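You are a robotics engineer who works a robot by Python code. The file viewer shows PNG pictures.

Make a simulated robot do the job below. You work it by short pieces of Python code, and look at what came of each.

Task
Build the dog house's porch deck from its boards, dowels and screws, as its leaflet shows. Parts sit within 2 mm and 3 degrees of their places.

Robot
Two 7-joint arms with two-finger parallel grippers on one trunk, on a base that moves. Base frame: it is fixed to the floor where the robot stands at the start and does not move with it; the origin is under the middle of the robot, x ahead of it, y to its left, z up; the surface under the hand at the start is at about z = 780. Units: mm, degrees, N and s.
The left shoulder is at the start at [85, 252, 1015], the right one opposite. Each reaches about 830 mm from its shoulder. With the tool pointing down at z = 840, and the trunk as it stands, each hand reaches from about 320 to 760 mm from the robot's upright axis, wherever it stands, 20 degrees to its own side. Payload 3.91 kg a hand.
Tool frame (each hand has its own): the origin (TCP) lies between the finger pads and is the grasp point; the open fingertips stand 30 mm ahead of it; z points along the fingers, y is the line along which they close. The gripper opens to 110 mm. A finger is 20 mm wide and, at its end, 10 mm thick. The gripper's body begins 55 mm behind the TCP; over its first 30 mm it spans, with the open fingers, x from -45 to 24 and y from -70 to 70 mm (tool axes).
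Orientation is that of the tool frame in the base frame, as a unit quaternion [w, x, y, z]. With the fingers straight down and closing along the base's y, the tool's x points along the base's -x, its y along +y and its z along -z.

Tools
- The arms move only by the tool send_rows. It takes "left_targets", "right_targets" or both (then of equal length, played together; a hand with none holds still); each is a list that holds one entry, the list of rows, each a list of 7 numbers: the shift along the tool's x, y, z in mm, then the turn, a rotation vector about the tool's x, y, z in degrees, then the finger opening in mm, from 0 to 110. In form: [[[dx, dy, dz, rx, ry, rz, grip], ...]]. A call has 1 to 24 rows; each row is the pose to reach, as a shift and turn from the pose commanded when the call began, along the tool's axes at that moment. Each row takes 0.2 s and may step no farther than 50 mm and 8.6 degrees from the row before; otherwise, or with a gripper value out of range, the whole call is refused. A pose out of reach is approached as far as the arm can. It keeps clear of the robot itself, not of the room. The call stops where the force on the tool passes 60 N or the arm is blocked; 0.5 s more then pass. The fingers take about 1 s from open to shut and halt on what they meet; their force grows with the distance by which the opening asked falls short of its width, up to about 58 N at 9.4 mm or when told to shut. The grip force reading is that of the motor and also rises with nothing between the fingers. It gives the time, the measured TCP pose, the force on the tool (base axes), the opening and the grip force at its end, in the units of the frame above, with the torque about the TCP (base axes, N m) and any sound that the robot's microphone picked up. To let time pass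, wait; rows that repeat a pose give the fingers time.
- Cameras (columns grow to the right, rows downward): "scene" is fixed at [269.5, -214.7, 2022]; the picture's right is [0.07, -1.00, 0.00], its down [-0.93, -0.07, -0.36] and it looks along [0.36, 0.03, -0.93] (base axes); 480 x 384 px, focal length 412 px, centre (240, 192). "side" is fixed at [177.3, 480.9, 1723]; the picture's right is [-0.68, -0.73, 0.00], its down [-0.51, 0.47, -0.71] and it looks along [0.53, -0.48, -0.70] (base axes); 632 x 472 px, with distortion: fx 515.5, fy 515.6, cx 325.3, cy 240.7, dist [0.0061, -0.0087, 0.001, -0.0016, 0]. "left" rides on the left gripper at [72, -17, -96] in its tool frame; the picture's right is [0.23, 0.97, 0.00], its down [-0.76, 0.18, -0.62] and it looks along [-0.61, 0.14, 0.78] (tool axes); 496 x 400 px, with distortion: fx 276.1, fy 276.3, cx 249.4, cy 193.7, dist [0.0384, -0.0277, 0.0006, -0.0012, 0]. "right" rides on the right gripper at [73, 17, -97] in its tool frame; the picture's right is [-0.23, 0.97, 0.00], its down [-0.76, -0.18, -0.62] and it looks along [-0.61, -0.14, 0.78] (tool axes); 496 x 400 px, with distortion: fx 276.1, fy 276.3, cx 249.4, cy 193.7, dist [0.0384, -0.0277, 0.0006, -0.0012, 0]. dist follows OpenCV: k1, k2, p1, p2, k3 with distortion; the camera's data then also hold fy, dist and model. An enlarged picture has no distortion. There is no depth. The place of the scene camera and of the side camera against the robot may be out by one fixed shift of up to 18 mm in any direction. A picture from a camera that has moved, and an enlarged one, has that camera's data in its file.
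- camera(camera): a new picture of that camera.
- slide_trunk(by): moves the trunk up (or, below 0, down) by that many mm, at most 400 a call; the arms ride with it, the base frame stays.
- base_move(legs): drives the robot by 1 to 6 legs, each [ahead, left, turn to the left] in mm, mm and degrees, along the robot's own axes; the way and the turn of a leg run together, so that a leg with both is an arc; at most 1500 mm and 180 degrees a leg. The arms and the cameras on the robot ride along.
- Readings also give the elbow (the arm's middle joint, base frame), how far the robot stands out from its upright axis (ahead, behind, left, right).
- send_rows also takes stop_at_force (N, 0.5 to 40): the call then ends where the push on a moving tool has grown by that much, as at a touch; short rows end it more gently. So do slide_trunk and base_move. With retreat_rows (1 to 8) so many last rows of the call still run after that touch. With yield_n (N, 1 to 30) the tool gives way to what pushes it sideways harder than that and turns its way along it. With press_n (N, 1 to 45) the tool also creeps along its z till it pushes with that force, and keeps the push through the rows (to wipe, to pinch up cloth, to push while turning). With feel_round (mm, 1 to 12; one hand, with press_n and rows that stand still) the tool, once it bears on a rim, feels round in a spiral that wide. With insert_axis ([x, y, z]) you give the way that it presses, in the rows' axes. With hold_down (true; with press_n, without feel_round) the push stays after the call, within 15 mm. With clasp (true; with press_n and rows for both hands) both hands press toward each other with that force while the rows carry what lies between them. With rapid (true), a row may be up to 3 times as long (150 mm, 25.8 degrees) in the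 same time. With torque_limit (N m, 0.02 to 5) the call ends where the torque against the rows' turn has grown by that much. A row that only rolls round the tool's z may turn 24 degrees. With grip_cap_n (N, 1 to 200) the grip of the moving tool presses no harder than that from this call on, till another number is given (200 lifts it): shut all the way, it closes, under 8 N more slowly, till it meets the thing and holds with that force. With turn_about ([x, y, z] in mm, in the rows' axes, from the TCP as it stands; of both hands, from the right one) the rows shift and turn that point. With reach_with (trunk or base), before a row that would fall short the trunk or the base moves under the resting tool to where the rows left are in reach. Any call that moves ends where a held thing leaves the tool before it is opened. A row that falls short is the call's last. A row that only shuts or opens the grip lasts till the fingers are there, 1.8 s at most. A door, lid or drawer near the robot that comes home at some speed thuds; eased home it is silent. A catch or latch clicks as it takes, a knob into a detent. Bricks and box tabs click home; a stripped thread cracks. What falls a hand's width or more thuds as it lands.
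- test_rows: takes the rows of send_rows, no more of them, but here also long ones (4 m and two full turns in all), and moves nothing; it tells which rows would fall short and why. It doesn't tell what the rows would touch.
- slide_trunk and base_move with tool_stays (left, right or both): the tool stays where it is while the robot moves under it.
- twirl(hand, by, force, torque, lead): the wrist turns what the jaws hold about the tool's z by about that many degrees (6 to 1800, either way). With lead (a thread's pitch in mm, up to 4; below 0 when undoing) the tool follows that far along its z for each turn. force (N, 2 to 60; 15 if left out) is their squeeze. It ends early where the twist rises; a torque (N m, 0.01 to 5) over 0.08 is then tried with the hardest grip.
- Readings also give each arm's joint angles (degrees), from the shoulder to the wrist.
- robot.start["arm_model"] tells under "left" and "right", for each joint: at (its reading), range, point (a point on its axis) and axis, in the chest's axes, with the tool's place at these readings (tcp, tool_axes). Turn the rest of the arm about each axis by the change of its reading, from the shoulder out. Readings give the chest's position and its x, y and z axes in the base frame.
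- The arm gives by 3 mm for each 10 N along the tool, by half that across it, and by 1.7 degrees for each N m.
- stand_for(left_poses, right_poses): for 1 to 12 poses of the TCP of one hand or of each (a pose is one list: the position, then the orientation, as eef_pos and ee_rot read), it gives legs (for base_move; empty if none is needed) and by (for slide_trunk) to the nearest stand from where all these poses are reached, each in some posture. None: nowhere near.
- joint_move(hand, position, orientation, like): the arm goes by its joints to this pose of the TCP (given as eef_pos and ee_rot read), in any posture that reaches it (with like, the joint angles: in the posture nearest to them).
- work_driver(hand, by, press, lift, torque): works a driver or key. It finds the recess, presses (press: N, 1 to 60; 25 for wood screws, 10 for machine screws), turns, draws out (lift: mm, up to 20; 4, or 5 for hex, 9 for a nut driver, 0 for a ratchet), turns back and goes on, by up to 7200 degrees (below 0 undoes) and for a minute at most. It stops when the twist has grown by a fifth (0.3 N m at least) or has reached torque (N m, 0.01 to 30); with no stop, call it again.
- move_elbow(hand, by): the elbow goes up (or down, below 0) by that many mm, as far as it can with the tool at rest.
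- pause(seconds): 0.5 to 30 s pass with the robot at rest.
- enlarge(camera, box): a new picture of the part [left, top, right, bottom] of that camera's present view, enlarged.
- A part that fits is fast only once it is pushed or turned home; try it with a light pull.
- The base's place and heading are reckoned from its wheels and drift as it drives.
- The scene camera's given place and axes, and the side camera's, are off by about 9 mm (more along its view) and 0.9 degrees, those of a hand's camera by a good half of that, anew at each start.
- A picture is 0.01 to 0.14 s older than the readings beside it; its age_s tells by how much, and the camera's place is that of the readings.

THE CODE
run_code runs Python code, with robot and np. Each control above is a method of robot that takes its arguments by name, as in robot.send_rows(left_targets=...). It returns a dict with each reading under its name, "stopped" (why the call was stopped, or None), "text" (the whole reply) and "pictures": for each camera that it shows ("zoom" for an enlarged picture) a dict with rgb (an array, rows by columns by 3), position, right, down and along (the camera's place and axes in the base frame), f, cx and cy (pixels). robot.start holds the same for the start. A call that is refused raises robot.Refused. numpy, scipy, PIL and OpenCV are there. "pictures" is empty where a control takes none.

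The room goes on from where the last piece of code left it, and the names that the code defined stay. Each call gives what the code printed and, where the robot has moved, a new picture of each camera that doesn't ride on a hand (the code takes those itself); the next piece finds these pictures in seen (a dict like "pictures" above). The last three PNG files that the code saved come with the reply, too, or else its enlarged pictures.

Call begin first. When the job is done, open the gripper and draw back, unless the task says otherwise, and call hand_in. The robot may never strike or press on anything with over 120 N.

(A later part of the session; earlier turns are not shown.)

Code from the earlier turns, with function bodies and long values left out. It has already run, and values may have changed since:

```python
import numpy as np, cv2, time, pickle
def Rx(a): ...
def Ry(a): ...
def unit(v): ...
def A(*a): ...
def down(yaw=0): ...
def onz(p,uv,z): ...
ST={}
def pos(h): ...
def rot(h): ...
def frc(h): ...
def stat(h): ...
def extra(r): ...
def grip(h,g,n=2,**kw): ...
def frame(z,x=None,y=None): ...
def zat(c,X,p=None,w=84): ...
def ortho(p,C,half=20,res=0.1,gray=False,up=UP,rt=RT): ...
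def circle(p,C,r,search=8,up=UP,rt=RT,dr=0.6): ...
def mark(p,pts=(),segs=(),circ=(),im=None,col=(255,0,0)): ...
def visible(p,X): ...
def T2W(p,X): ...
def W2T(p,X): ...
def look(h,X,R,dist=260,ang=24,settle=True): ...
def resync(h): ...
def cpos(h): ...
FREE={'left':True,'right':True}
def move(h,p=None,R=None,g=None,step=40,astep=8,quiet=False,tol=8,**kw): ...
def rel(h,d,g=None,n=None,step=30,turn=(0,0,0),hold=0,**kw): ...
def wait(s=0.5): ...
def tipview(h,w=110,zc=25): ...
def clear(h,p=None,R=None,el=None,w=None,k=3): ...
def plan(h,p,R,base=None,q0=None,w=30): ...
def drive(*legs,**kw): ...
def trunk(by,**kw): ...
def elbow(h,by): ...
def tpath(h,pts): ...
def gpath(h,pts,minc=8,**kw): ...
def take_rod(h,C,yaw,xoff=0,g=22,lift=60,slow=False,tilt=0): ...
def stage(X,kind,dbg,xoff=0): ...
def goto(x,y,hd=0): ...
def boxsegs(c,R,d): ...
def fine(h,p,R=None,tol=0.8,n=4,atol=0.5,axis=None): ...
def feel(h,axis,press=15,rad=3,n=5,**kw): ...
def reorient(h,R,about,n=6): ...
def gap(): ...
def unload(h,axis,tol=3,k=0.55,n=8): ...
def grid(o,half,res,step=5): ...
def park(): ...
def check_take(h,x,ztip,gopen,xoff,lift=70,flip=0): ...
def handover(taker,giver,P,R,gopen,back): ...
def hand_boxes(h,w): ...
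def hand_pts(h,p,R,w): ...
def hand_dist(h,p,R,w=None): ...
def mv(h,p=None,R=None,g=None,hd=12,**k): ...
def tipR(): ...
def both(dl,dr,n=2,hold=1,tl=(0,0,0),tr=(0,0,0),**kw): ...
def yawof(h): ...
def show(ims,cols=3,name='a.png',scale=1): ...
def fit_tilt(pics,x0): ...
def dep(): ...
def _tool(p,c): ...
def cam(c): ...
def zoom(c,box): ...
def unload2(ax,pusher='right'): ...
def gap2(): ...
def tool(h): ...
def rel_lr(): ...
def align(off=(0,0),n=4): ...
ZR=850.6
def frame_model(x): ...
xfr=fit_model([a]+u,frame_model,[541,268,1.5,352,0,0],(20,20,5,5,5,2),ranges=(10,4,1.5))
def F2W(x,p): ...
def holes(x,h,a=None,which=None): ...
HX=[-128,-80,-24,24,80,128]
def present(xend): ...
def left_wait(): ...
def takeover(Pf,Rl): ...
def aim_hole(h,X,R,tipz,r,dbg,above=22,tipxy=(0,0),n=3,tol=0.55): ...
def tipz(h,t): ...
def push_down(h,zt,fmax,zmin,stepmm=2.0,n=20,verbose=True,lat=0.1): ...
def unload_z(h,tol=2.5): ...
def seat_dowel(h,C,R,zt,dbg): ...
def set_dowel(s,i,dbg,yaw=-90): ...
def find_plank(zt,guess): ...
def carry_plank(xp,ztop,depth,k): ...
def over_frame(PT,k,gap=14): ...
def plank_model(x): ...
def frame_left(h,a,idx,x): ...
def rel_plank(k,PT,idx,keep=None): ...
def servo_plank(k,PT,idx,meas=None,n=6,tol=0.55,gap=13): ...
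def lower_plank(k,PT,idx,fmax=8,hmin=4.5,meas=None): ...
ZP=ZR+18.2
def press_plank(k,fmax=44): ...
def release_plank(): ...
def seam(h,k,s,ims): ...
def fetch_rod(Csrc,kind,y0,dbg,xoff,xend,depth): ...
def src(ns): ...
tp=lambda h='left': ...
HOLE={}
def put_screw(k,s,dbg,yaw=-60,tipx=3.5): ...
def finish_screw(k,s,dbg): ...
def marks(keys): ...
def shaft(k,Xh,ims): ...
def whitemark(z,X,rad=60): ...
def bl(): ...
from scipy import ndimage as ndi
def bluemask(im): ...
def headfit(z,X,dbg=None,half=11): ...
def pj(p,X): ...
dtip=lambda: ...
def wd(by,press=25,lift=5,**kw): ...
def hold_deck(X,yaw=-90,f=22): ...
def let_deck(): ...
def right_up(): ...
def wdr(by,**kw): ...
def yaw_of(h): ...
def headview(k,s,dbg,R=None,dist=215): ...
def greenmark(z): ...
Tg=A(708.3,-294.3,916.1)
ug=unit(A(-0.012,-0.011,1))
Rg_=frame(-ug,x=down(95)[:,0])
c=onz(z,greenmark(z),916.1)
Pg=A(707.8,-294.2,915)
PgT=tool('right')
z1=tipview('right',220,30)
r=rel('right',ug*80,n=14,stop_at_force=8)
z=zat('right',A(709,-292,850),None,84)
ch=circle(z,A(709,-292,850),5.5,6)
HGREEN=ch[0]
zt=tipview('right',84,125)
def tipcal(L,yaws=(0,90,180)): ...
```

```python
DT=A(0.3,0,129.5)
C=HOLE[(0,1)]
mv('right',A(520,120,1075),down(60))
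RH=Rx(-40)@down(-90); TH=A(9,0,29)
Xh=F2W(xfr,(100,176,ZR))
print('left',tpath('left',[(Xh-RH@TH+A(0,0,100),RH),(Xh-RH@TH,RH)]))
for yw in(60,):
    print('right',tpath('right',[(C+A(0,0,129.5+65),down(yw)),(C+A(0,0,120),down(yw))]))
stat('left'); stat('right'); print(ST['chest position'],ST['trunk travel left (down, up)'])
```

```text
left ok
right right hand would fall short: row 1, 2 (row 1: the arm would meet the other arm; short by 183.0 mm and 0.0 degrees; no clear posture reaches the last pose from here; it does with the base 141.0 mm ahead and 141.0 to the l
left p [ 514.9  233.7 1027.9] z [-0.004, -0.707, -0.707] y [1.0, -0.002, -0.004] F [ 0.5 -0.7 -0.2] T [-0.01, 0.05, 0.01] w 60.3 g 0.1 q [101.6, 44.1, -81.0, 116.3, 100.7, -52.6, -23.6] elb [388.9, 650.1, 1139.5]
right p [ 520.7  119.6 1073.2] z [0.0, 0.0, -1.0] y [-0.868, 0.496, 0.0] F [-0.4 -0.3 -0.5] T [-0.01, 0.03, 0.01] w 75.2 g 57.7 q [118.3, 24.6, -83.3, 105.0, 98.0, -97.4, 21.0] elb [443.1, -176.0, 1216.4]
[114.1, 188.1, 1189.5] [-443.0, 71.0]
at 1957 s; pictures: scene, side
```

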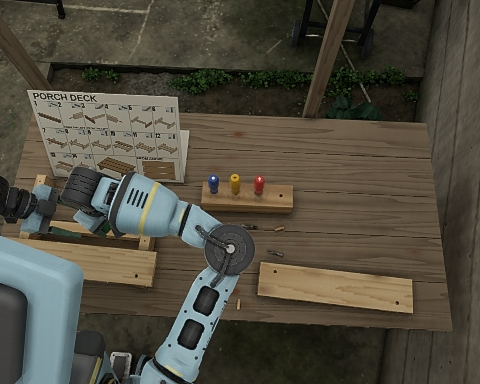

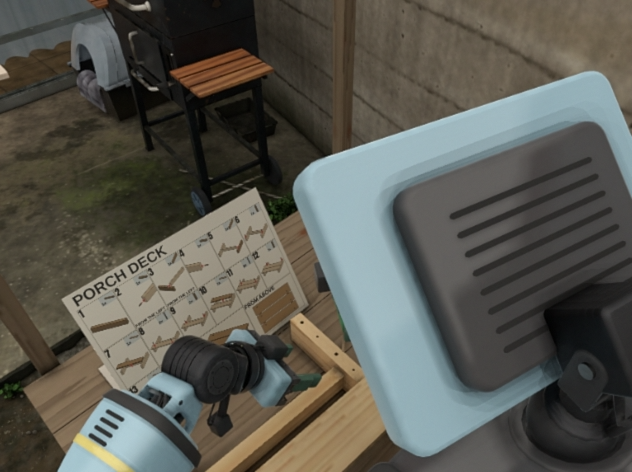

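```python
def hold_tilt(X,f=26,R=None):
    R=RH if R is None else R; FREE['left']=True; P_=X-R@TH
    gpath('left',[(A(P_[0],P_[1],max(P_[2]+110,1000)),R)],g=0); gpath('left',[(P_+A(0,0,12),R)],step=20); FREE['left']=False
    r=rel('left',A(0,0,-18),n=14,stop_at_force=3); assert r['stopped']
    for i in range(8):
        if frc('left')[2]>f-2: break
        rel('left',A(0,0,-min(2.5,(f-frc('left')[2])*0.22)),n=2,hold=1)
    print('holding at',pos('left')+rot('left')@TH-X,frc('left'))
left_wait()
Xh=F2W(xfr,(104,176,ZR)); hold_tilt(Xh)
print('right',tpath('right',[(C+A(0,0,129.5+65),down(60)),(C+A(0,0,120),down(60))]))
stat('left')
```

```text
at [ 642.3  454.2 1000.8] elb [354.5, 687.2, 1144.2] [(145, 'leaflet', 'hand'), (513, 'blue', 'hand'), (517, 'rack', 'hand')]
at [640.1 453.1 890.7] elb [352.2, 674.9, 1099.5] [(96, 'leaflet', 'hand'), (496, 'rack', 'hand'), (511, 'blue', 'hand')]
holding at [0.9  0.79 1.59] [-2.   1.6 24.2]
right right hand would fall short: row 1, 2 (row 1: the arm would meet the robot's body; short by 88.0 mm and 0.0 degrees; no clear posture reaches the last pose from here; it does with the base 0.0 mm ahead and 100.0 to the l
left p [642.2 456.2 880. ] z [0.006, -0.655, -0.756] y [1.0, -0.001, 0.009] F [-2.   1.6 24.2] T [-0.21, 0.07, -0.04] w 0.0 g 42.3 q [87.8, 49.1, -79.0, 72.3, 118.5, -65.7, -80.3] elb [355.7, 674.3, 1089.9]
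at 1969 s; pictures: scene, side
```

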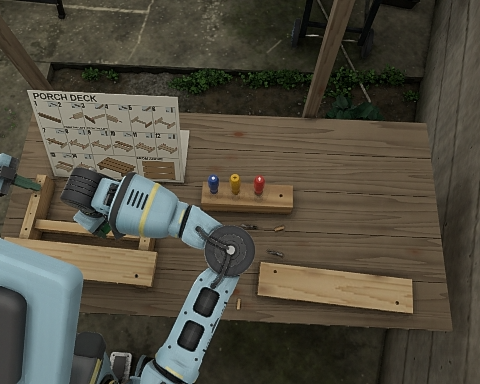

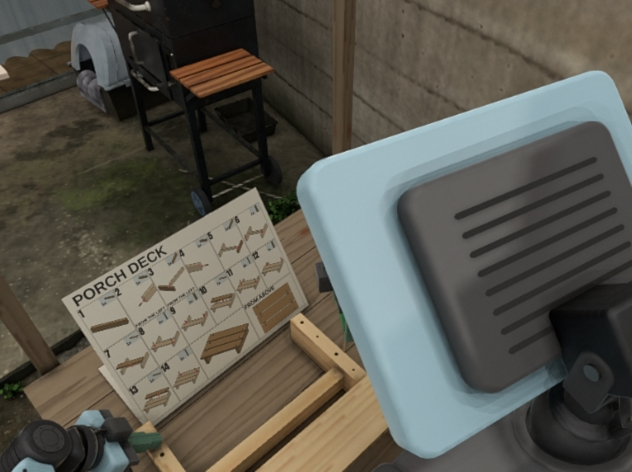

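```python
let_deck(); mv('left',A(520,480,1050),Rx(-20)@down(-90))
mv('left',A(330,600,1080),down(30),g=100); wait(); a1=cam('left')
mv('left',A(300,600,1100),Rx(15)@down(80),g=100); wait(); a2=cam('left')
stat('left'); print(ST['stands out'])
for a in(a1,a2): print(a['position'],a['along'],[np.round(onz(a,u,0)) for u in((5,5),(490,5),(5,190),(490,190))])
show([np.rot90(a1['rgb'],2)*1.4,np.rot90(a2['rgb'],2)*1.4],2,scale=1.5)
```

```text
!! move left stopped: None err 28.4 37.1 | left hand out of reach, approached as far as the arm can: row 4 (row 4: joint 4 at its end (1 is at the shoulder); short by 8.0 mm and 8.0 degrees) / left joints allow a turn about the tool's z of: [260.0, -80.0]
Traceback (most recent call last):
  File "code159", line 3, in <module>
    mv('left',A(300,600,1100),Rx(15)@down(80),g=100); wait(); a2=cam('left')
    ~~^^^^^^^^^^^^^^^^^^^^^^^^^^^^^^^^^^^^^^^^^^^^^^
RuntimeError: move failed
at 1981 s; pictures: scene, side
```

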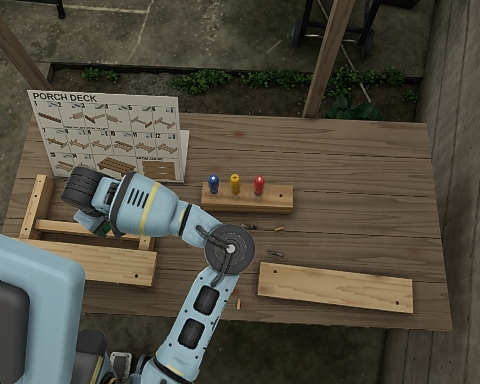

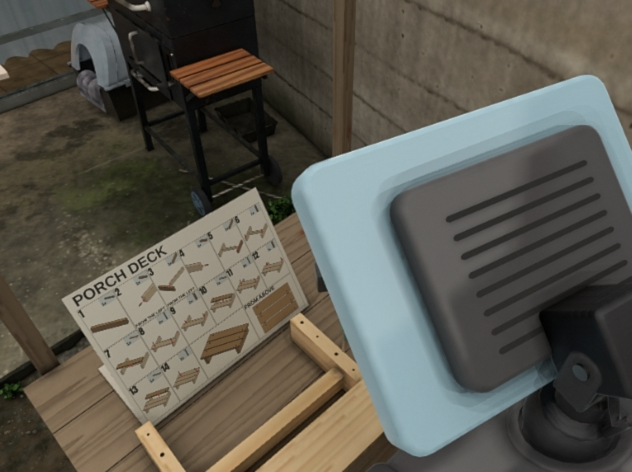

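```python
resync('left')
mv('left',A(330,760,1080),down(60)); mv('left',A(260,800,1080),Rx(10)@down(90)); wait(); a2=cam('left')
mv('left',A(330,760,1080),down(20)); mv('left',A(330,700,1080),down(-110)); wait(); a3=cam('left')
stat('left'); print(ST['stands out'])
for a in(a1,a2,a3): print(a['position'],a['along'],[np.round(onz(a,u,0)) for u in((5,5),(490,5),(5,190),(490,190))])
show([np.rot90(a['rgb'],2)*1.4 for a in(a1,a2,a3)],3,scale=1.25)
```

```text
left p [ 331.2  699.5 1080.6] z [-0.004, -0.001, -1.0] y [0.942, -0.336, -0.004] F [-0.1  0.3 -0.3] T [0.02, 0.0, 0.03] w 100.0 g 0.1 q [106.3, 112.3, -66.8, 127.2, 102.7, -102.5, -92.8] elb [32.8, 758.1, 1199.4]
[500.0, 280.0, 636.0, 424.0]
[ 272.28  547.62 1187.78] [ 0.45  0.42 -0.79] [array([918., -25.,   0.]), array([-259., 1230.,    0.]), array([1814.,  220.,    0.]), array([  50., 2113.,    0.])]
[ 277.62  703.53 1175.78] [-0.14  0.73 -0.67] [array([1143., 1208.,    0.]), array([-565.,  800.,    0.]), array([1580., 2378.,    0.]), array([-1335.,  1581.,     0.])]
[ 342.3   779.92 1191.13] [-0.07 -0.62 -0.78] [array([-535.,  792.,    0.]), array([1181.,  597.,    0.]), array([-1072.,    15.,     0.]), array([1520., -278.,    0.])]
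at 1992 s; pictures: scene, side, a.png
```

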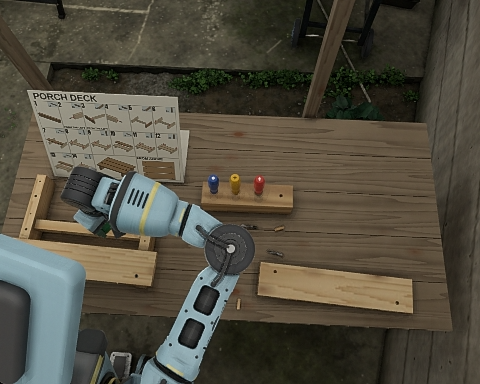

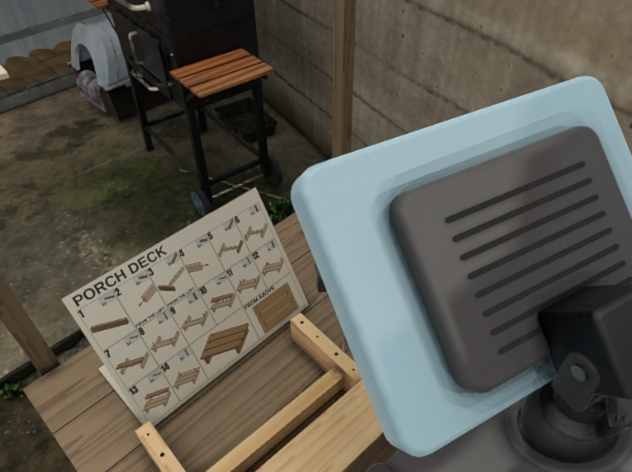

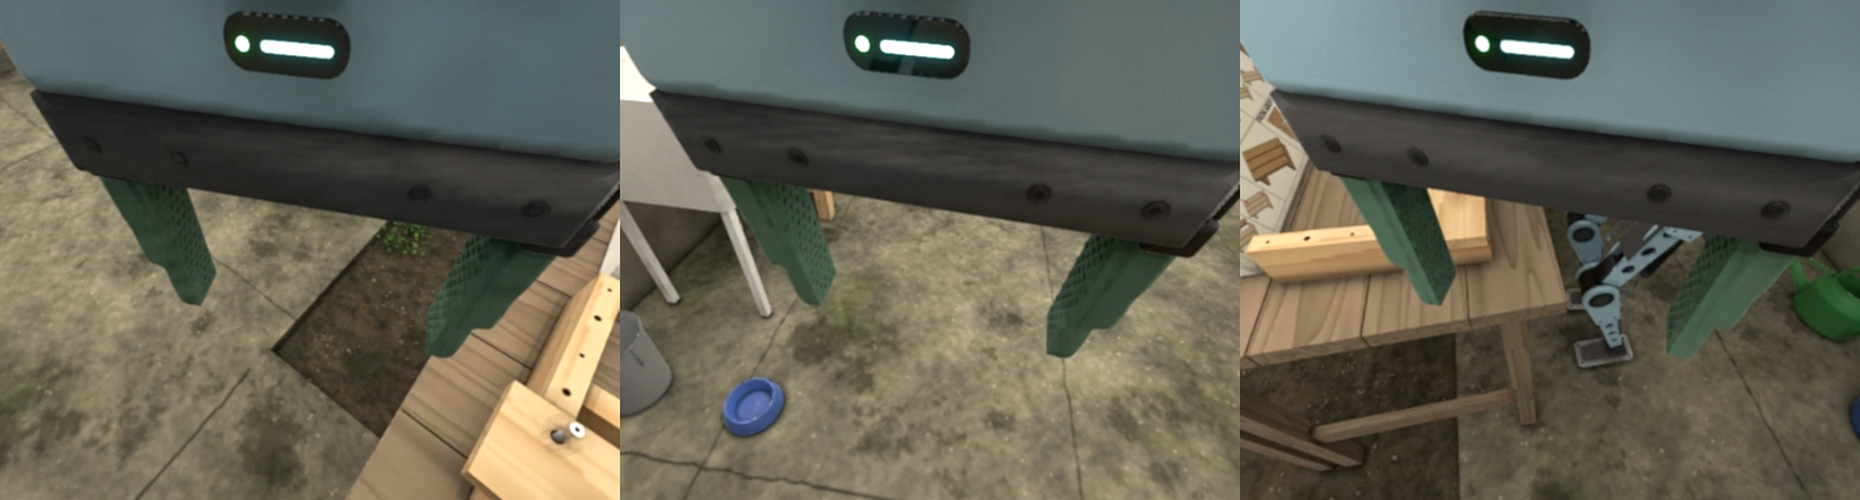

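```python
def px(X,Y,i): return (495-(X-620*i)/1.25, 399-Y/1.25)
for nm,X_,Y_,z_ in(('leg foot',1528,422,0),('toe',1577,355,10),('heel',1632,348,10),('table corner',1566,303,780),('leg top',1512,320,700),('knee',1582,235,500),('ankle',1582,300,400),('can',1800,300,0)):
    print(nm,np.round(onz(a3,px(X_,Y_,2),z_)))
print('bowl',np.round(onz(a2,px(775,410,1),0)),'white leg',np.round(onz(a2,px(768,315,1),0)),'bin',np.round(onz(a2,px(668,390,1),0)))
print('bed corner',np.round(onz(a1,px(273,350,0),0)),np.round(onz(a1,px(378,436,0),0)))
```

```text
leg foot [368. 500.   0.]
toe [177. 304.  10.]
heel [-24. 300.  10.]
table corner [287. 540. 780.]
leg top [366. 514. 700.]
knee [176. 172. 500.]
ankle [193. 313. 400.]
can [-740.  172.    0.]
bowl [-287. 1111.    0.] white leg [-528. 1460.    0.] bin [-675. 1087.    0.]
bed corner [554. 984.   0.] [585. 545.   0.]
at 1992 s; pictures: none, as the robot has not moved
```

```python
mv('left',A(480,540,1060),down(-70),g=60)
mv('right',A(480,60,1085),down(60))
goto(80,420); print(ST['robot x, y, heading']); resync('left'); resync('right'); stat('left'); stat('right')
C=HOLE[(0,1)]; R=down(60)
print('right',tpath('right',[(C+A(0,0,129.5+65),R),(C+A(0,0,120),R)]))
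```

```text
base [83.6, 359.5, -0.3] stopped stopped in leg 1: the robot was blocked (the scanner: something stands in the base's way); the commanded pose is now the measured one stops so far: 1 / stopped in leg 1: the robot was blocked (the scanner: something stands in the base's way); the commanded pose is now the measured one
[83.6, 359.5, -0.3]
left p [ 480.   710.9 1059.7] z [-0.002, -0.003, -1.0] y [0.941, 0.337, -0.003] F [ 0.   0.8 -0.7] T [0.0, 0.03, 0.03] w 60.1 g 0.3 q [102.8, 71.8, -65.8, 121.3, 95.6, -104.4, -20.5] elb [264.9, 919.7, 1170.7]
right p [ 479.8  232.9 1084.1] z [0.0, 0.0, -1.0] y [-0.868, 0.496, 0.0] F [ 0.4  0.  -0.8] T [0.01, 0.01, 0.01] w 75.2 g 57.8 q [118.9, 36.0, -80.2, 118.1, 101.4, -99.4, 23.1] elb [417.4, -64.1, 1216.5]
right ok
at 2001 s; pictures: scene, side
```

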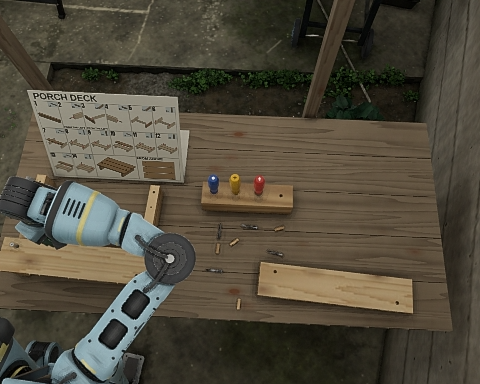

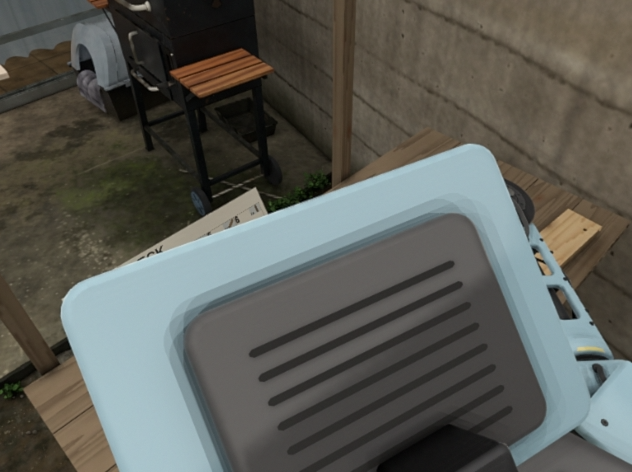

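```python
mv('left',A(520,500,1040),down(-90),g=100)
look('left',F2W(xfr,(20,176,ZR)),down(-90)@Ry(8),280); wait(); a=cam('left'); dbg=[]; ds=[]
for i in(2,3,4,5):
    X=F2W(xfr,(HX[i],176,ZR))
    if visible(a,X):
        z=zat('left',X,a); c,rr,rms,sh=circle(z,X,4 if i%2==0 else 2.5,9); print(i,c-X,rr,sh); ds.append(c-X)
Hh=HOLE[(0,1)]+A(0,0,27.5); z=zat('left',Hh,a); c,rr=headfit(z,Hh,dbg,half=16); print('head',c,c-Hh,rr)
show([a]+dbg)
```

```text
2 [-1.21  3.15  0.  ] 3.937746906588148 1.0
3 [-1.02  3.22  0.  ] 2.453830354150203 1.0
4 [-0.83  3.35  0.  ] 3.927200022082465 1.0
5 [-0.63  3.49  0.  ] 2.448194911035792 1.0
head [454.57 441.24 896.3 ] [-1.75  1.2   0.  ] 5.006246098625197
at 2005 s; pictures: scene, side, a.png
```

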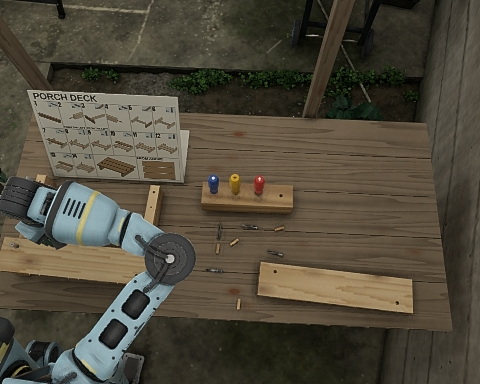

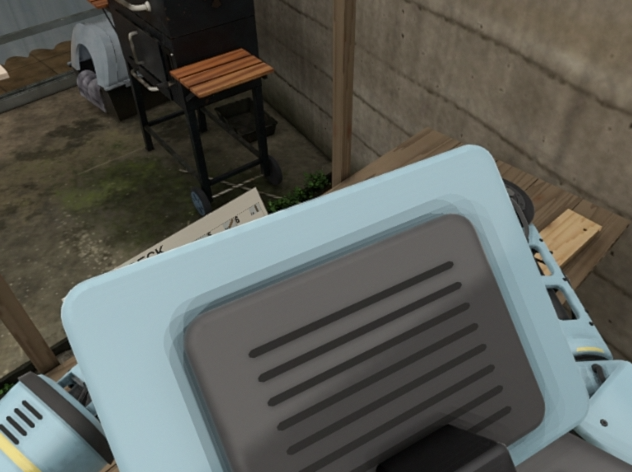

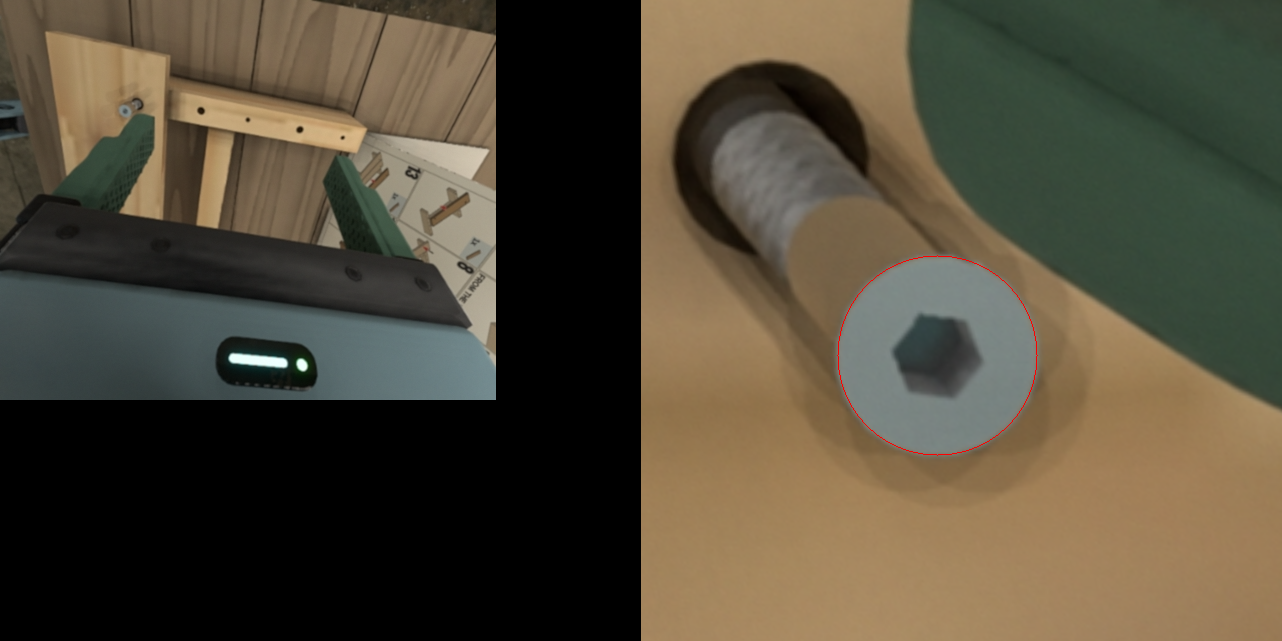

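```python
def aim_screw(Hh0,dbg,yaw=60,above=6.5):
    """tip of the driver over the head at Hh0 (z given)"""
    global Hh
    R=down(yaw); FREE['right']=True
    mv('right',A(Hh0[0],Hh0[1],0)+A(0,0,max(Hh0[2]+DT[2]+45,cpos('right')[2]-20)),R); mv('right',Hh0-R@DT+A(0,0,30),R,step=15); wait()
    cs=[]
    for i in range(2):
        zr=zat('right',Hh0,None,84); c,rr=headfit(zr,Hh0,dbg if i==0 else None,half=13); assert 4.5<rr<5.5,(c,rr)
        cs.append(c-zr['tp']+pos('right') if False else c)
        if i==0: rel('right',(c-dtip())*A(1,1,0)+A(0,0,-3),n=1,hold=1); wait()
    Hh=np.mean(cs,0); print('head',cs)
    mv('right',Hh-R@DT+A(0,0,above),R,step=10); fine('right',Hh-R@DT+A(0,0,above),R,tol=0.7,atol=0.3); wait(); FREE['right']=False
    print('tip-head',dtip()-Hh); dbg.append(zat('right',Hh,None,84)['rgb']*1.3)
hold_tilt(F2W(xfr,(104,176,ZR))+A(-0.7,2,0))
dbg=[]; aim_screw(c,dbg); show(dbg,2); stat('right'); print(hand_dist('right',pos('right'),rot('right')))
```

```text
at [ 639.7  457.7 1001.2] elb [409.6, 784.2, 1098.1] [(148, 'leaflet', 'hand'), (517, 'blue', 'hand'), (521, 'rack', 'hand')]
at [639.9 457.8 889.8] elb [397.9, 772.0, 1055.2] [(97, 'leaflet', 'hand'), (501, 'rack', 'hand'), (516, 'blue', 'hand')]
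holding at [-0.2  -1.31  0.29] [-5.2  1.6 24.3]
head [array([455.92, 441.14, 896.3 ]), array([456.22, 441.69, 896.3 ])]
tip-head [0.13 1.39 6.7 ]
right p [ 455.9  442.8 1032.5] z [0.003, 0.002, -1.0] y [-0.866, 0.5, -0.002] F [ 0.1  0.7 -0.1] T [-0.02, 0.0, 0.01] w 75.2 g 57.8 q [116.7, 0.4, -87.0, 97.2, 94.6, -92.4, 36.8] elb [466.8, 133.3, 1203.1]
104.04398828999638
at 2025 s; pictures: scene, side, a.png
```

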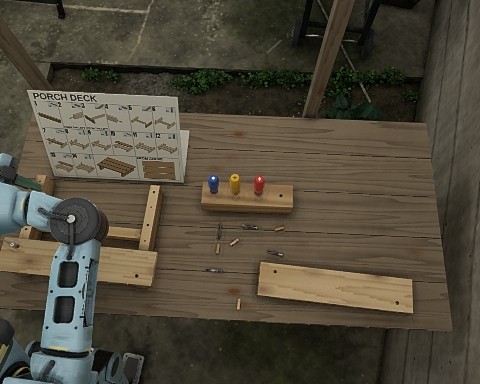

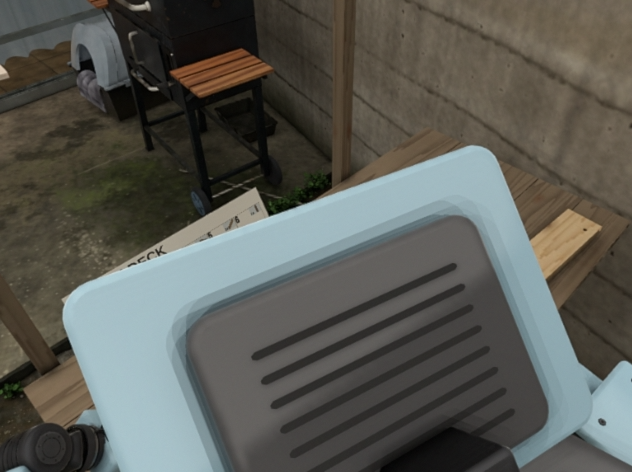

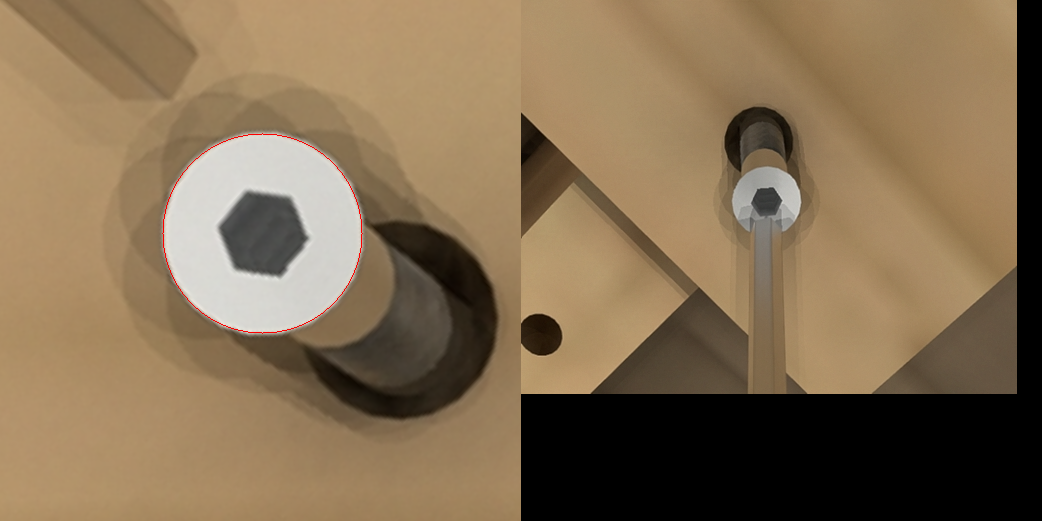

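```python
print([round(hand_dist('right',A(Hh[0],Hh[1],ZP+115),down(y))) for y in range(-100,241,30)])
rel('right',A(-0.3,-1.2,0),n=1,hold=1); print(dtip()-Hh)
r=wdr(3700,press=22)
def tipshot():
    zt=tipview('right',84,DT[2]-5); return [mark(zt,pts=[T2W(zt,(0,0,q)) for q in(110,120,130,140)]),tipview('right',220,30)]
show(tipshot())
```

```text
[63, 70, 73, 94, 108, 93, 75, 70, 73, 94, 76, 68]
[-0.97 -1.61  4.1 ]
None
{'stopped': None, 'clock': 2086.0, 'stops so far': 1, 'turned': 672.0} stops so far: 1 / turned: 672.0
tip over plank [ 1.26 -1.97 25.7 ] [ 0.01  0.   -1.  ] FR [-0.6  0.3  0.3] FL [-3.   0.8 22. ] w 75.5 152 03:58
at 2086 s; pictures: scene, side, a.png
```

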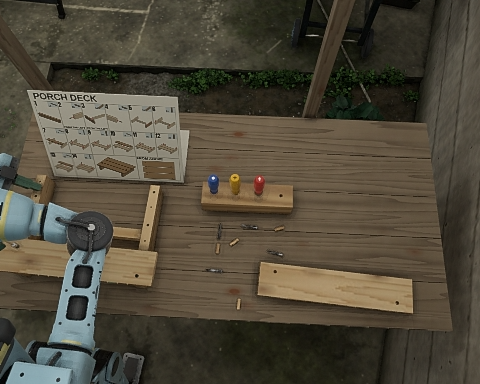

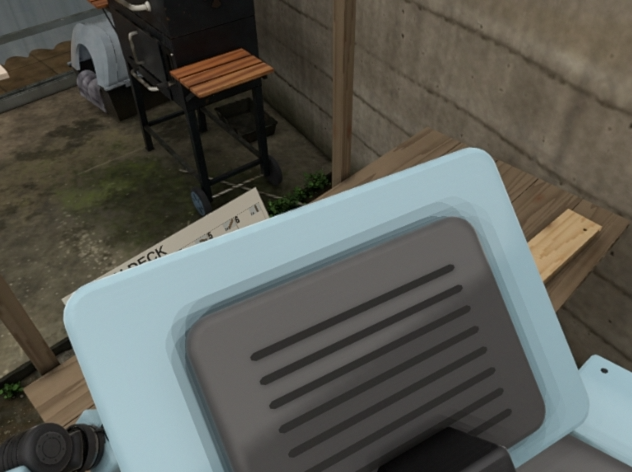

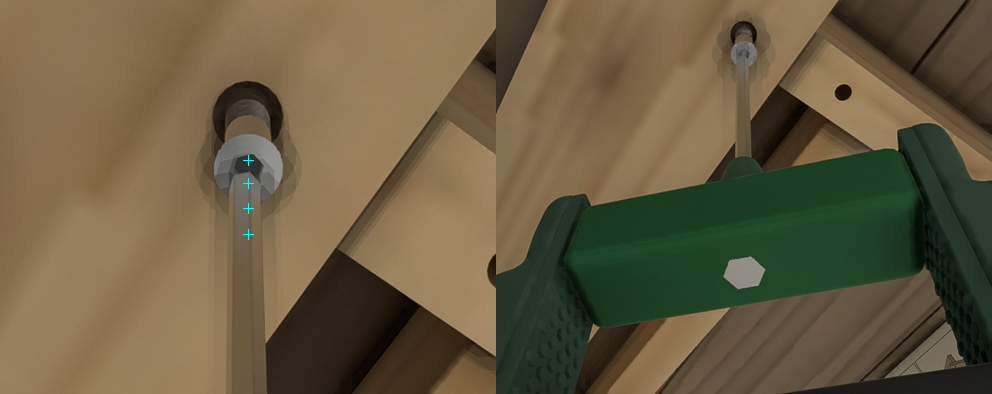

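```python
TURN={(0,1):672}
def drive_more(key,n=2,press=22,**kw):
    ims=[]
    for i in range(n):
        r=wdr(3700,press=press,**kw); TURN[key]=TURN.get(key,0)+(r.get('turned') or 0); print('total',TURN[key]); ims.append(tipshot()[0])
        if r['stopped'] or 'amiss' in r['text']: break
    ims.append(tipview('right',220,30)); show(ims); return r
r=drive_more((0,1))
```

```text
None
{'stopped': None, 'clock': 2137.9, 'stops so far': 1, 'turned': 966.0} stops so far: 1 / turned: 966.0
tip over plank [ 1.5  -2.49 17.1 ] [ 0.01  0.01 -1.  ] FR [ 0.7 -1.4 -0.3] FL [-1.8  0.1 21.8] w 75.5 141 04:00
total 1638.0
None
{'stopped': None, 'clock': 2187.3, 'stops so far': 1, 'turned': 965.0} stops so far: 1 / turned: 965.0
tip over plank [ 1.8 -0.7  8.9] [ 0.01  0.01 -1.  ] FR [ 0.3  0.  -0.9] FL [-2.  -0.8 22.4] w 75.5 135 04:03
total 2603.0
at 2187 s; pictures: scene, side, a.png
```

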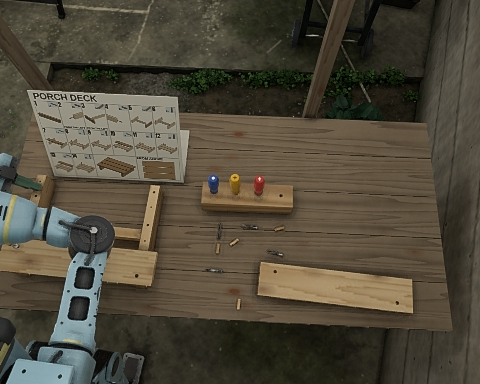

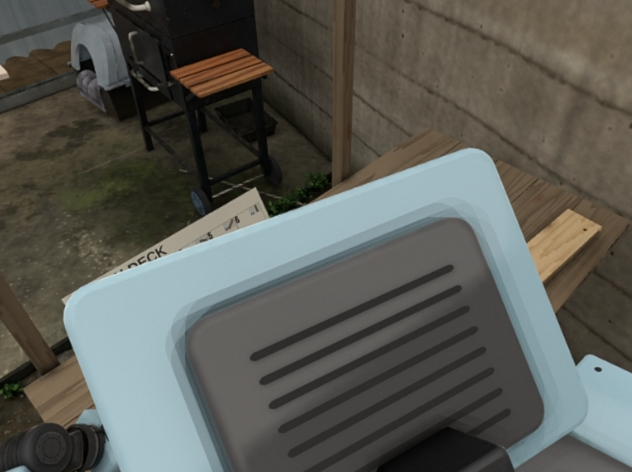

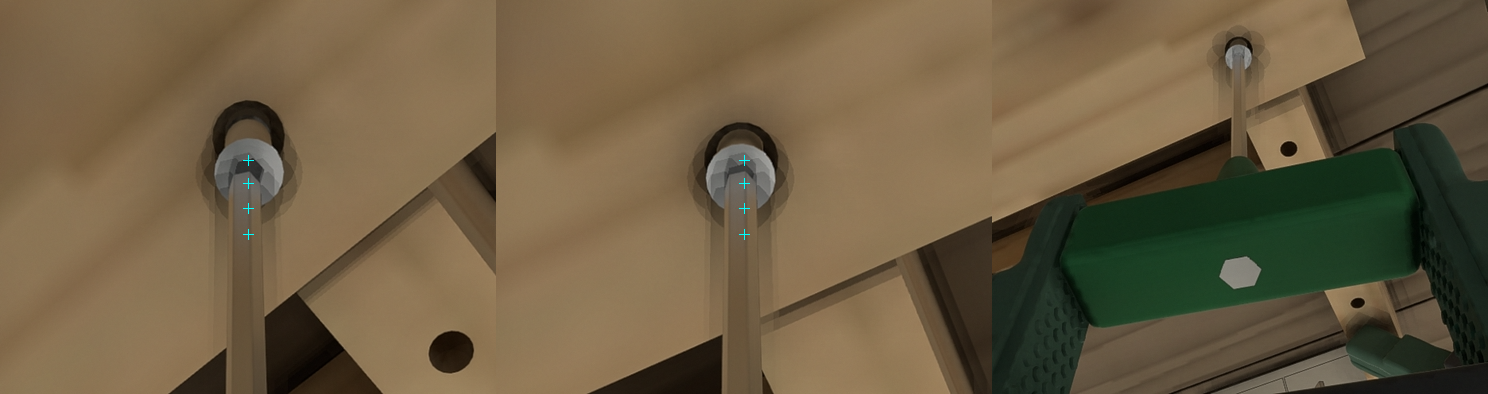

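```python
r=wdr(480,press=22); TURN[(0,1)]+=r['turned']; i1=tipshot()[0]
if not r['stopped']:
    r=wdr(720,press=22,torque=2.0); TURN[(0,1)]+=r['turned']
print(TURN); show([i1]+tipshot())
```

```text
None
{'stopped': None, 'clock': 2222.0, 'stops so far': 1, 'turned': 477.0} stops so far: 1 / turned: 477.0
tip over plank [-0.21 -1.3  -0.8 ] [-0.  0. -1.] FR [ 0.7  0.4 -0.3] FL [-1.4  0.5 22.1] w 75.5 95 04:05
the twist has grown
{'stopped': 'the twist has grown', 'clock': 2250.5, 'stops so far': 1, 'turned': 510.0} stops so far: 1 / turned: 510.0 / stopped: the twist has grown
tip over plank [ 0.04 -1.07 -5.5 ] [ 0.    0.01 -1.  ] FR [-1.1  0.3  1. ] FL [-1.7  0.7 21. ] w 75.5 55 04:06
{(0, 1): 3590.0}
at 2250 s; pictures: scene, side, a.png
```

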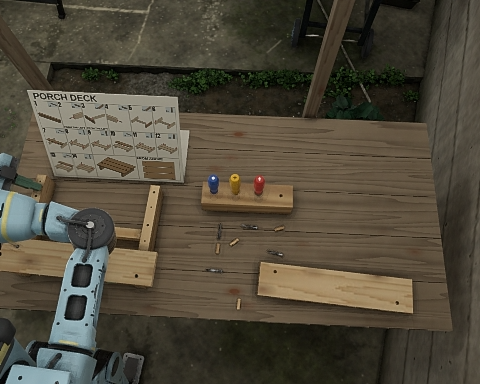

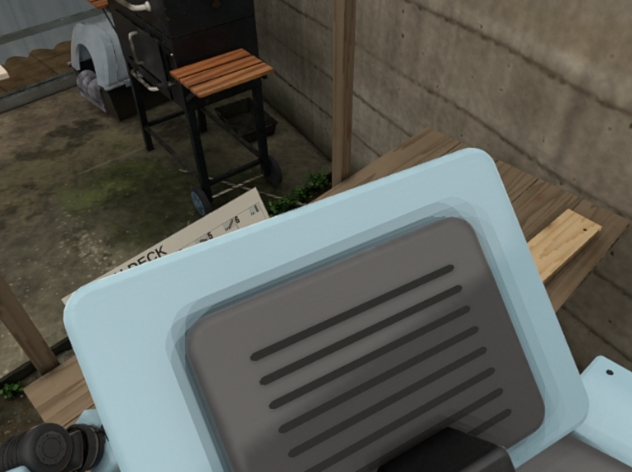

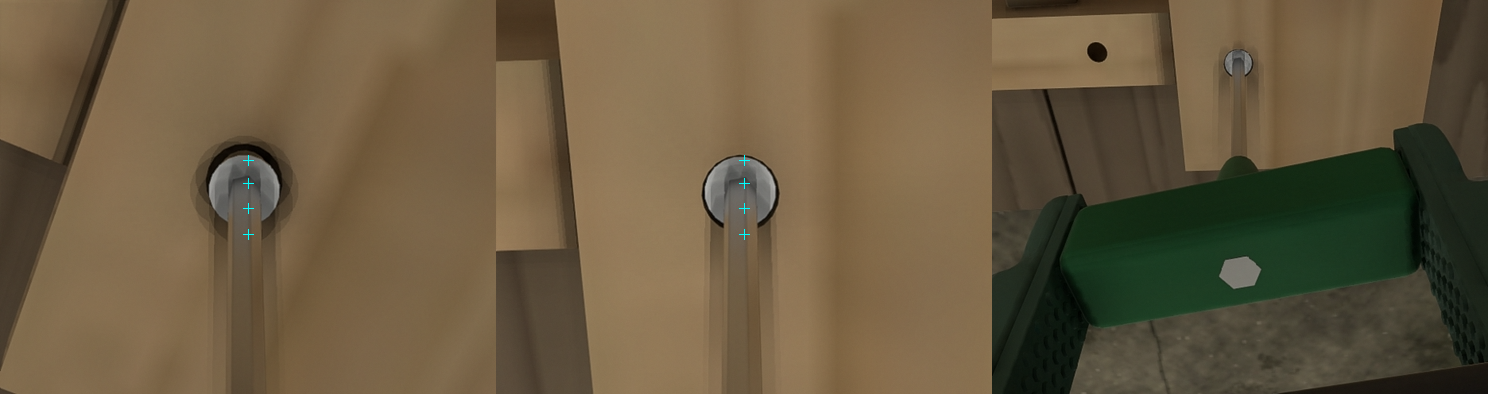

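```python
def torque_probe(step=1.5,n=6,tmax=1.6):
    for i in range(5):
        if frc('right')[2]>6: break
        rel('right',A(0,0,-1.2),n=1,hold=1)
    log=[]; y0=yaw_of('right')
    for i in range(n):
        r=rel('right',A(0,0,-0.01),turn=(0,0,-step),n=1,hold=3); T=ST['right_wrist_torque'][2]; log.append((round(float(y0-yaw_of('right')),1),T))
        if 'sound' in r['text']: print(extra(r))
        if T>tmax: break
    print(log,frc('right'))
    for i in range(4):
        T=ST['right_wrist_torque'][2]
        if abs(T)<0.15: break
        rel('right',A(0,0,0.01),turn=(0,0,T*1.9),n=1,hold=2)
def bit_out(h=45):
    r=rel('right',A(0,0,10),n=6,stop_at_force=12); 
    if r['stopped']: print(extra(r)); stat('right'); raise RuntimeError('stuck')
    FREE['right']=True; rel('right',A(0,0,h),step=20)
print(yaw_of('right')); torque_probe(n=7,tmax=1.5); bit_out()
let_deck()
dbg=[]; z=headview(0,1,dbg,R=Rx(-42)@down(-90)); dbg.append(np.rot90(z['rgb'],2)*1.3); show(dbg,2,scale=1.4)
```

```text
102.34121781376908
[(1.1, 0.01), (2.5, 0.01), (4.0, -0.01), (5.5, -0.03), (6.0, 0.38), (6.5, 0.97), (6.8, 1.6)] [-0.8  0.7  8.9]
view dir [ 0.07 -0.9  -0.43]
at 2270 s; pictures: scene, side, a.png
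```

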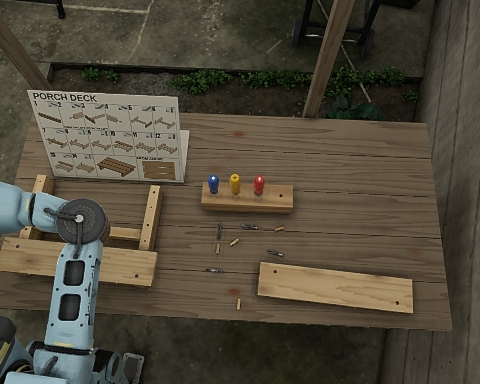

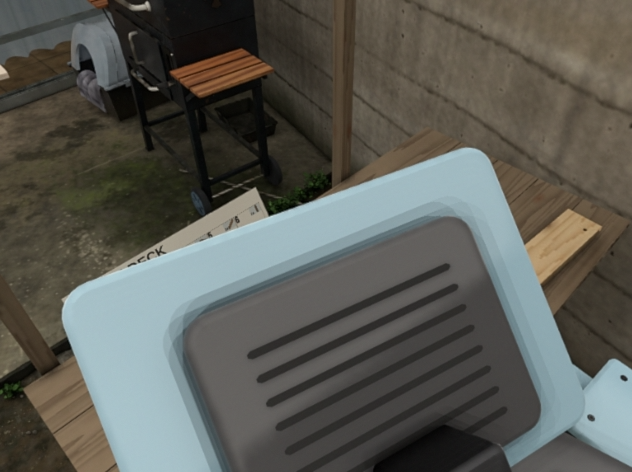

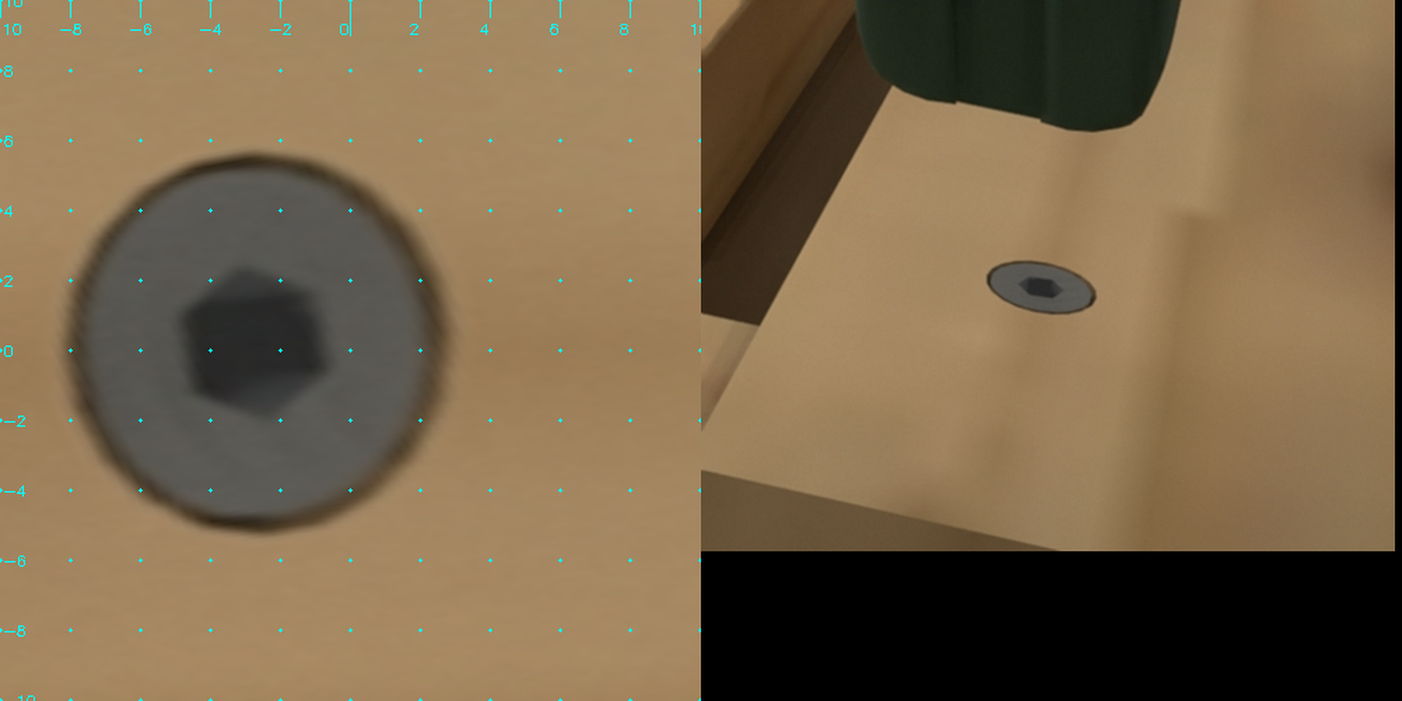

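```python
mv('left',A(480,660,1050),down(-80)); mv('right',A(450,280,1060),down(60))
goto(80,190); resync('left'); resync('right'); stat('left'); stat('right')
hold_deck(F2W(xfr,(-104,90,ZP)))
dbg=[]; aim_screw(A(418,85.7,ZP-0.2),dbg,yaw=30); show(dbg,2)
```

```text
base [82.2, 192.7, 0.1] stopped None stops so far: 1
left p [ 477.5  490.2 1049.3] z [0.0, -0.003, -1.0] y [0.985, 0.17, -0.0] F [ 0.2 -0.4 -0.1] T [0.01, 0.02, -0.01] w 0.0 g 39.6 q [103.7, 64.9, -67.6, 124.1, 95.1, -103.8, -20.9] elb [300.8, 729.6, 1160.0]
right p [ 450.9  108.8 1061.8] z [0.0, 0.0, -1.0] y [-0.867, 0.498, 0.0] F [ 0.  -0.2 -0.5] T [0.01, -0.01, 0.03] w 75.5 g 58.0 q [113.7, 27.8, -77.1, 120.7, 97.8, -101.1, 33.4] elb [440.4, -190.8, 1187.4]
holding at [3.13 0.92 0.3 ] [-3.7  2.9 23.8]
head [array([418.75,  88.2 , 868.6 ]), array([418.1 ,  88.45, 868.6 ])]
tip-head [-0.07  0.84  7.  ]
at 2293 s; pictures: scene, side, a.png
```

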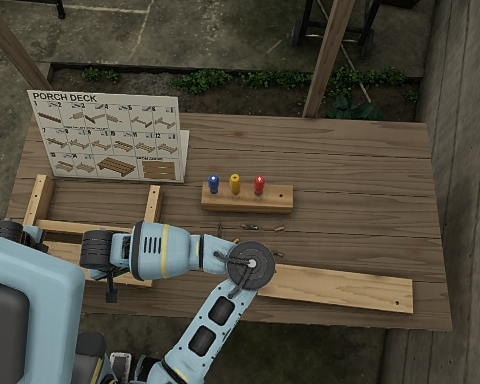

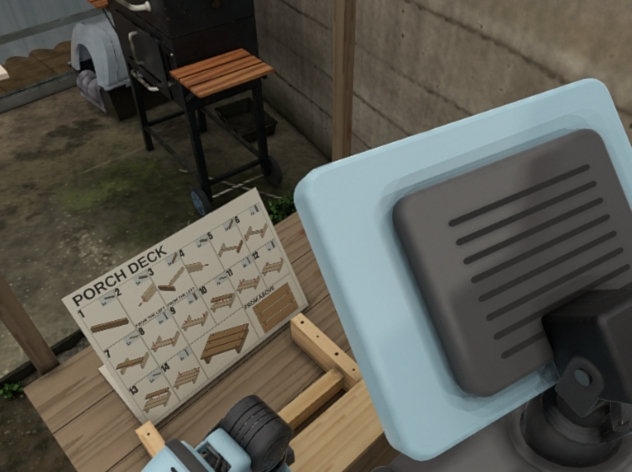

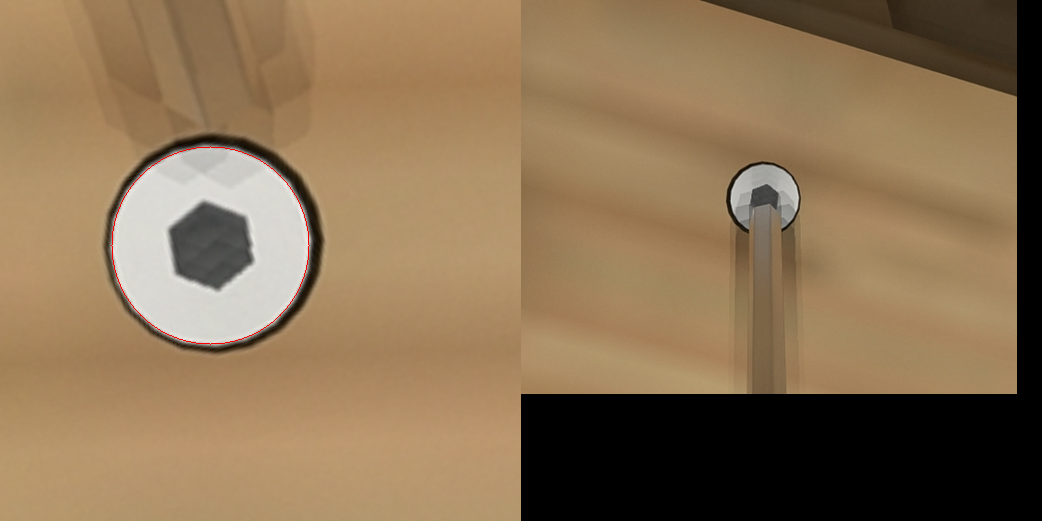

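```python
r=wdr(90,press=22,torque=1.6); show(tipshot())
```

```text
the twist has grown
{'stopped': 'the twist has grown', 'clock': 2314.3, 'stops so far': 1, 'turned': 2.0} stops so far: 1 / turned: 2.0 / stopped: the twist has grown
tip over plank [ 2.05 -1.66 -5.88] [ 0.02 -0.   -1.  ] FR [ 0.   0.7 -0.4] FL [-2.1  0.7 23. ] w 75.5 55 04:09
at 2314 s; pictures: scene, side, a.png
```

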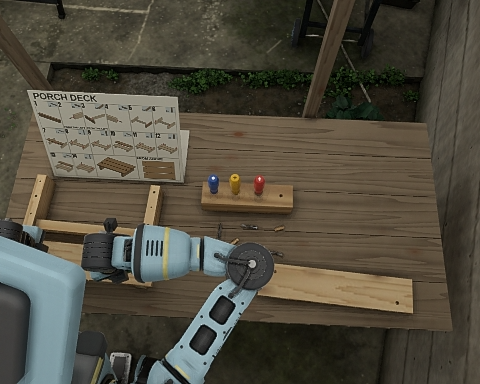

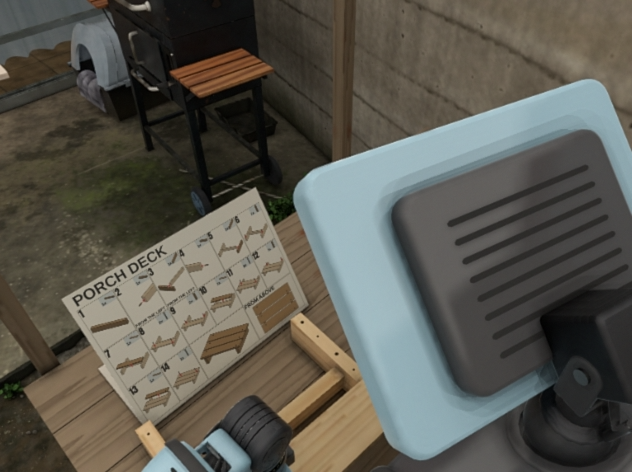

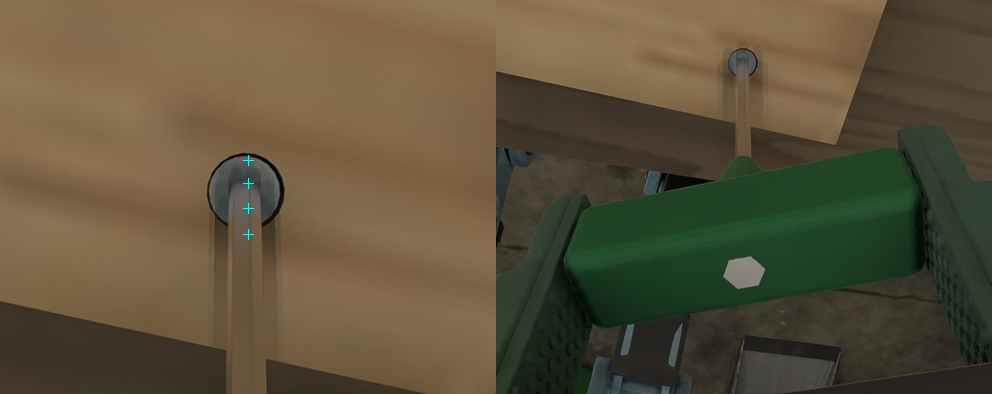

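```python
right_up(); torque_probe(n=10,tmax=1.4); bit_out(); let_deck(); left_wait()
def T_to_rack(dbg):
    mv('right',A(520,-100,1070),down(60)); mv('right',A(590,-295,1045),down(95))
    R=down(95); mv('right',A(HGREEN[0],HGREEN[1],1040),R,step=20)
    tip=DT; X=HGREEN
    mv('right',X-R@tip+A(0,0,32),R,step=15)
    for i in range(4):
        wait(); z=zat('right',X,None,84); C,rr,rms,sh=circle(z,X,5.5,8); assert sh>0.6
        e=C-T2W(z,tip); e[2]=0
        if np.linalg.norm(e)<0.8 or i==3: break
        rel('right',e*0.8,n=1,hold=1)
    print(C,e); dbg.append(mark(z,circ=[(C,rr)])); return C,e
def T_down(C,e,dbg):
    FREE['right']=False; rel('right',e+A(0,0,-22),n=3)
    r=rel('right',A(0,0,-40),n=20,stop_at_force=4)
    if not r['stopped']: r=rel('right',A(0,0,-42),n=24,stop_at_force=3)
    print(bool(r['stopped']),pos('right'),frc('right'),clear('right')); dbg.append(tipview('right',220,30))
    assert r['stopped'] and pos('right')[2]<918
    grip('right',84,1); grip('right',100,2); FREE['right']=True; rel('right',A(0,0,30),step=8); rel('right',A(0,0,80),step=25); wait()
    dbg.append(zat('right',A(C[0],C[1],916),None,200)); gpath('right',[(A(590,-280,1040),down(60))])
dbg=[]; Cg,e=T_to_rack(dbg); show(dbg)
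```

```text
[(1.2, 0.01), (1.9, 0.45), (2.3, 1.0), (2.5, 1.61)] [1.5 0.2 2.8]
[ 712.31 -289.14  850.  ] [-0.47  0.56  0.  ]
at 2342 s; pictures: scene, side, a.png
```

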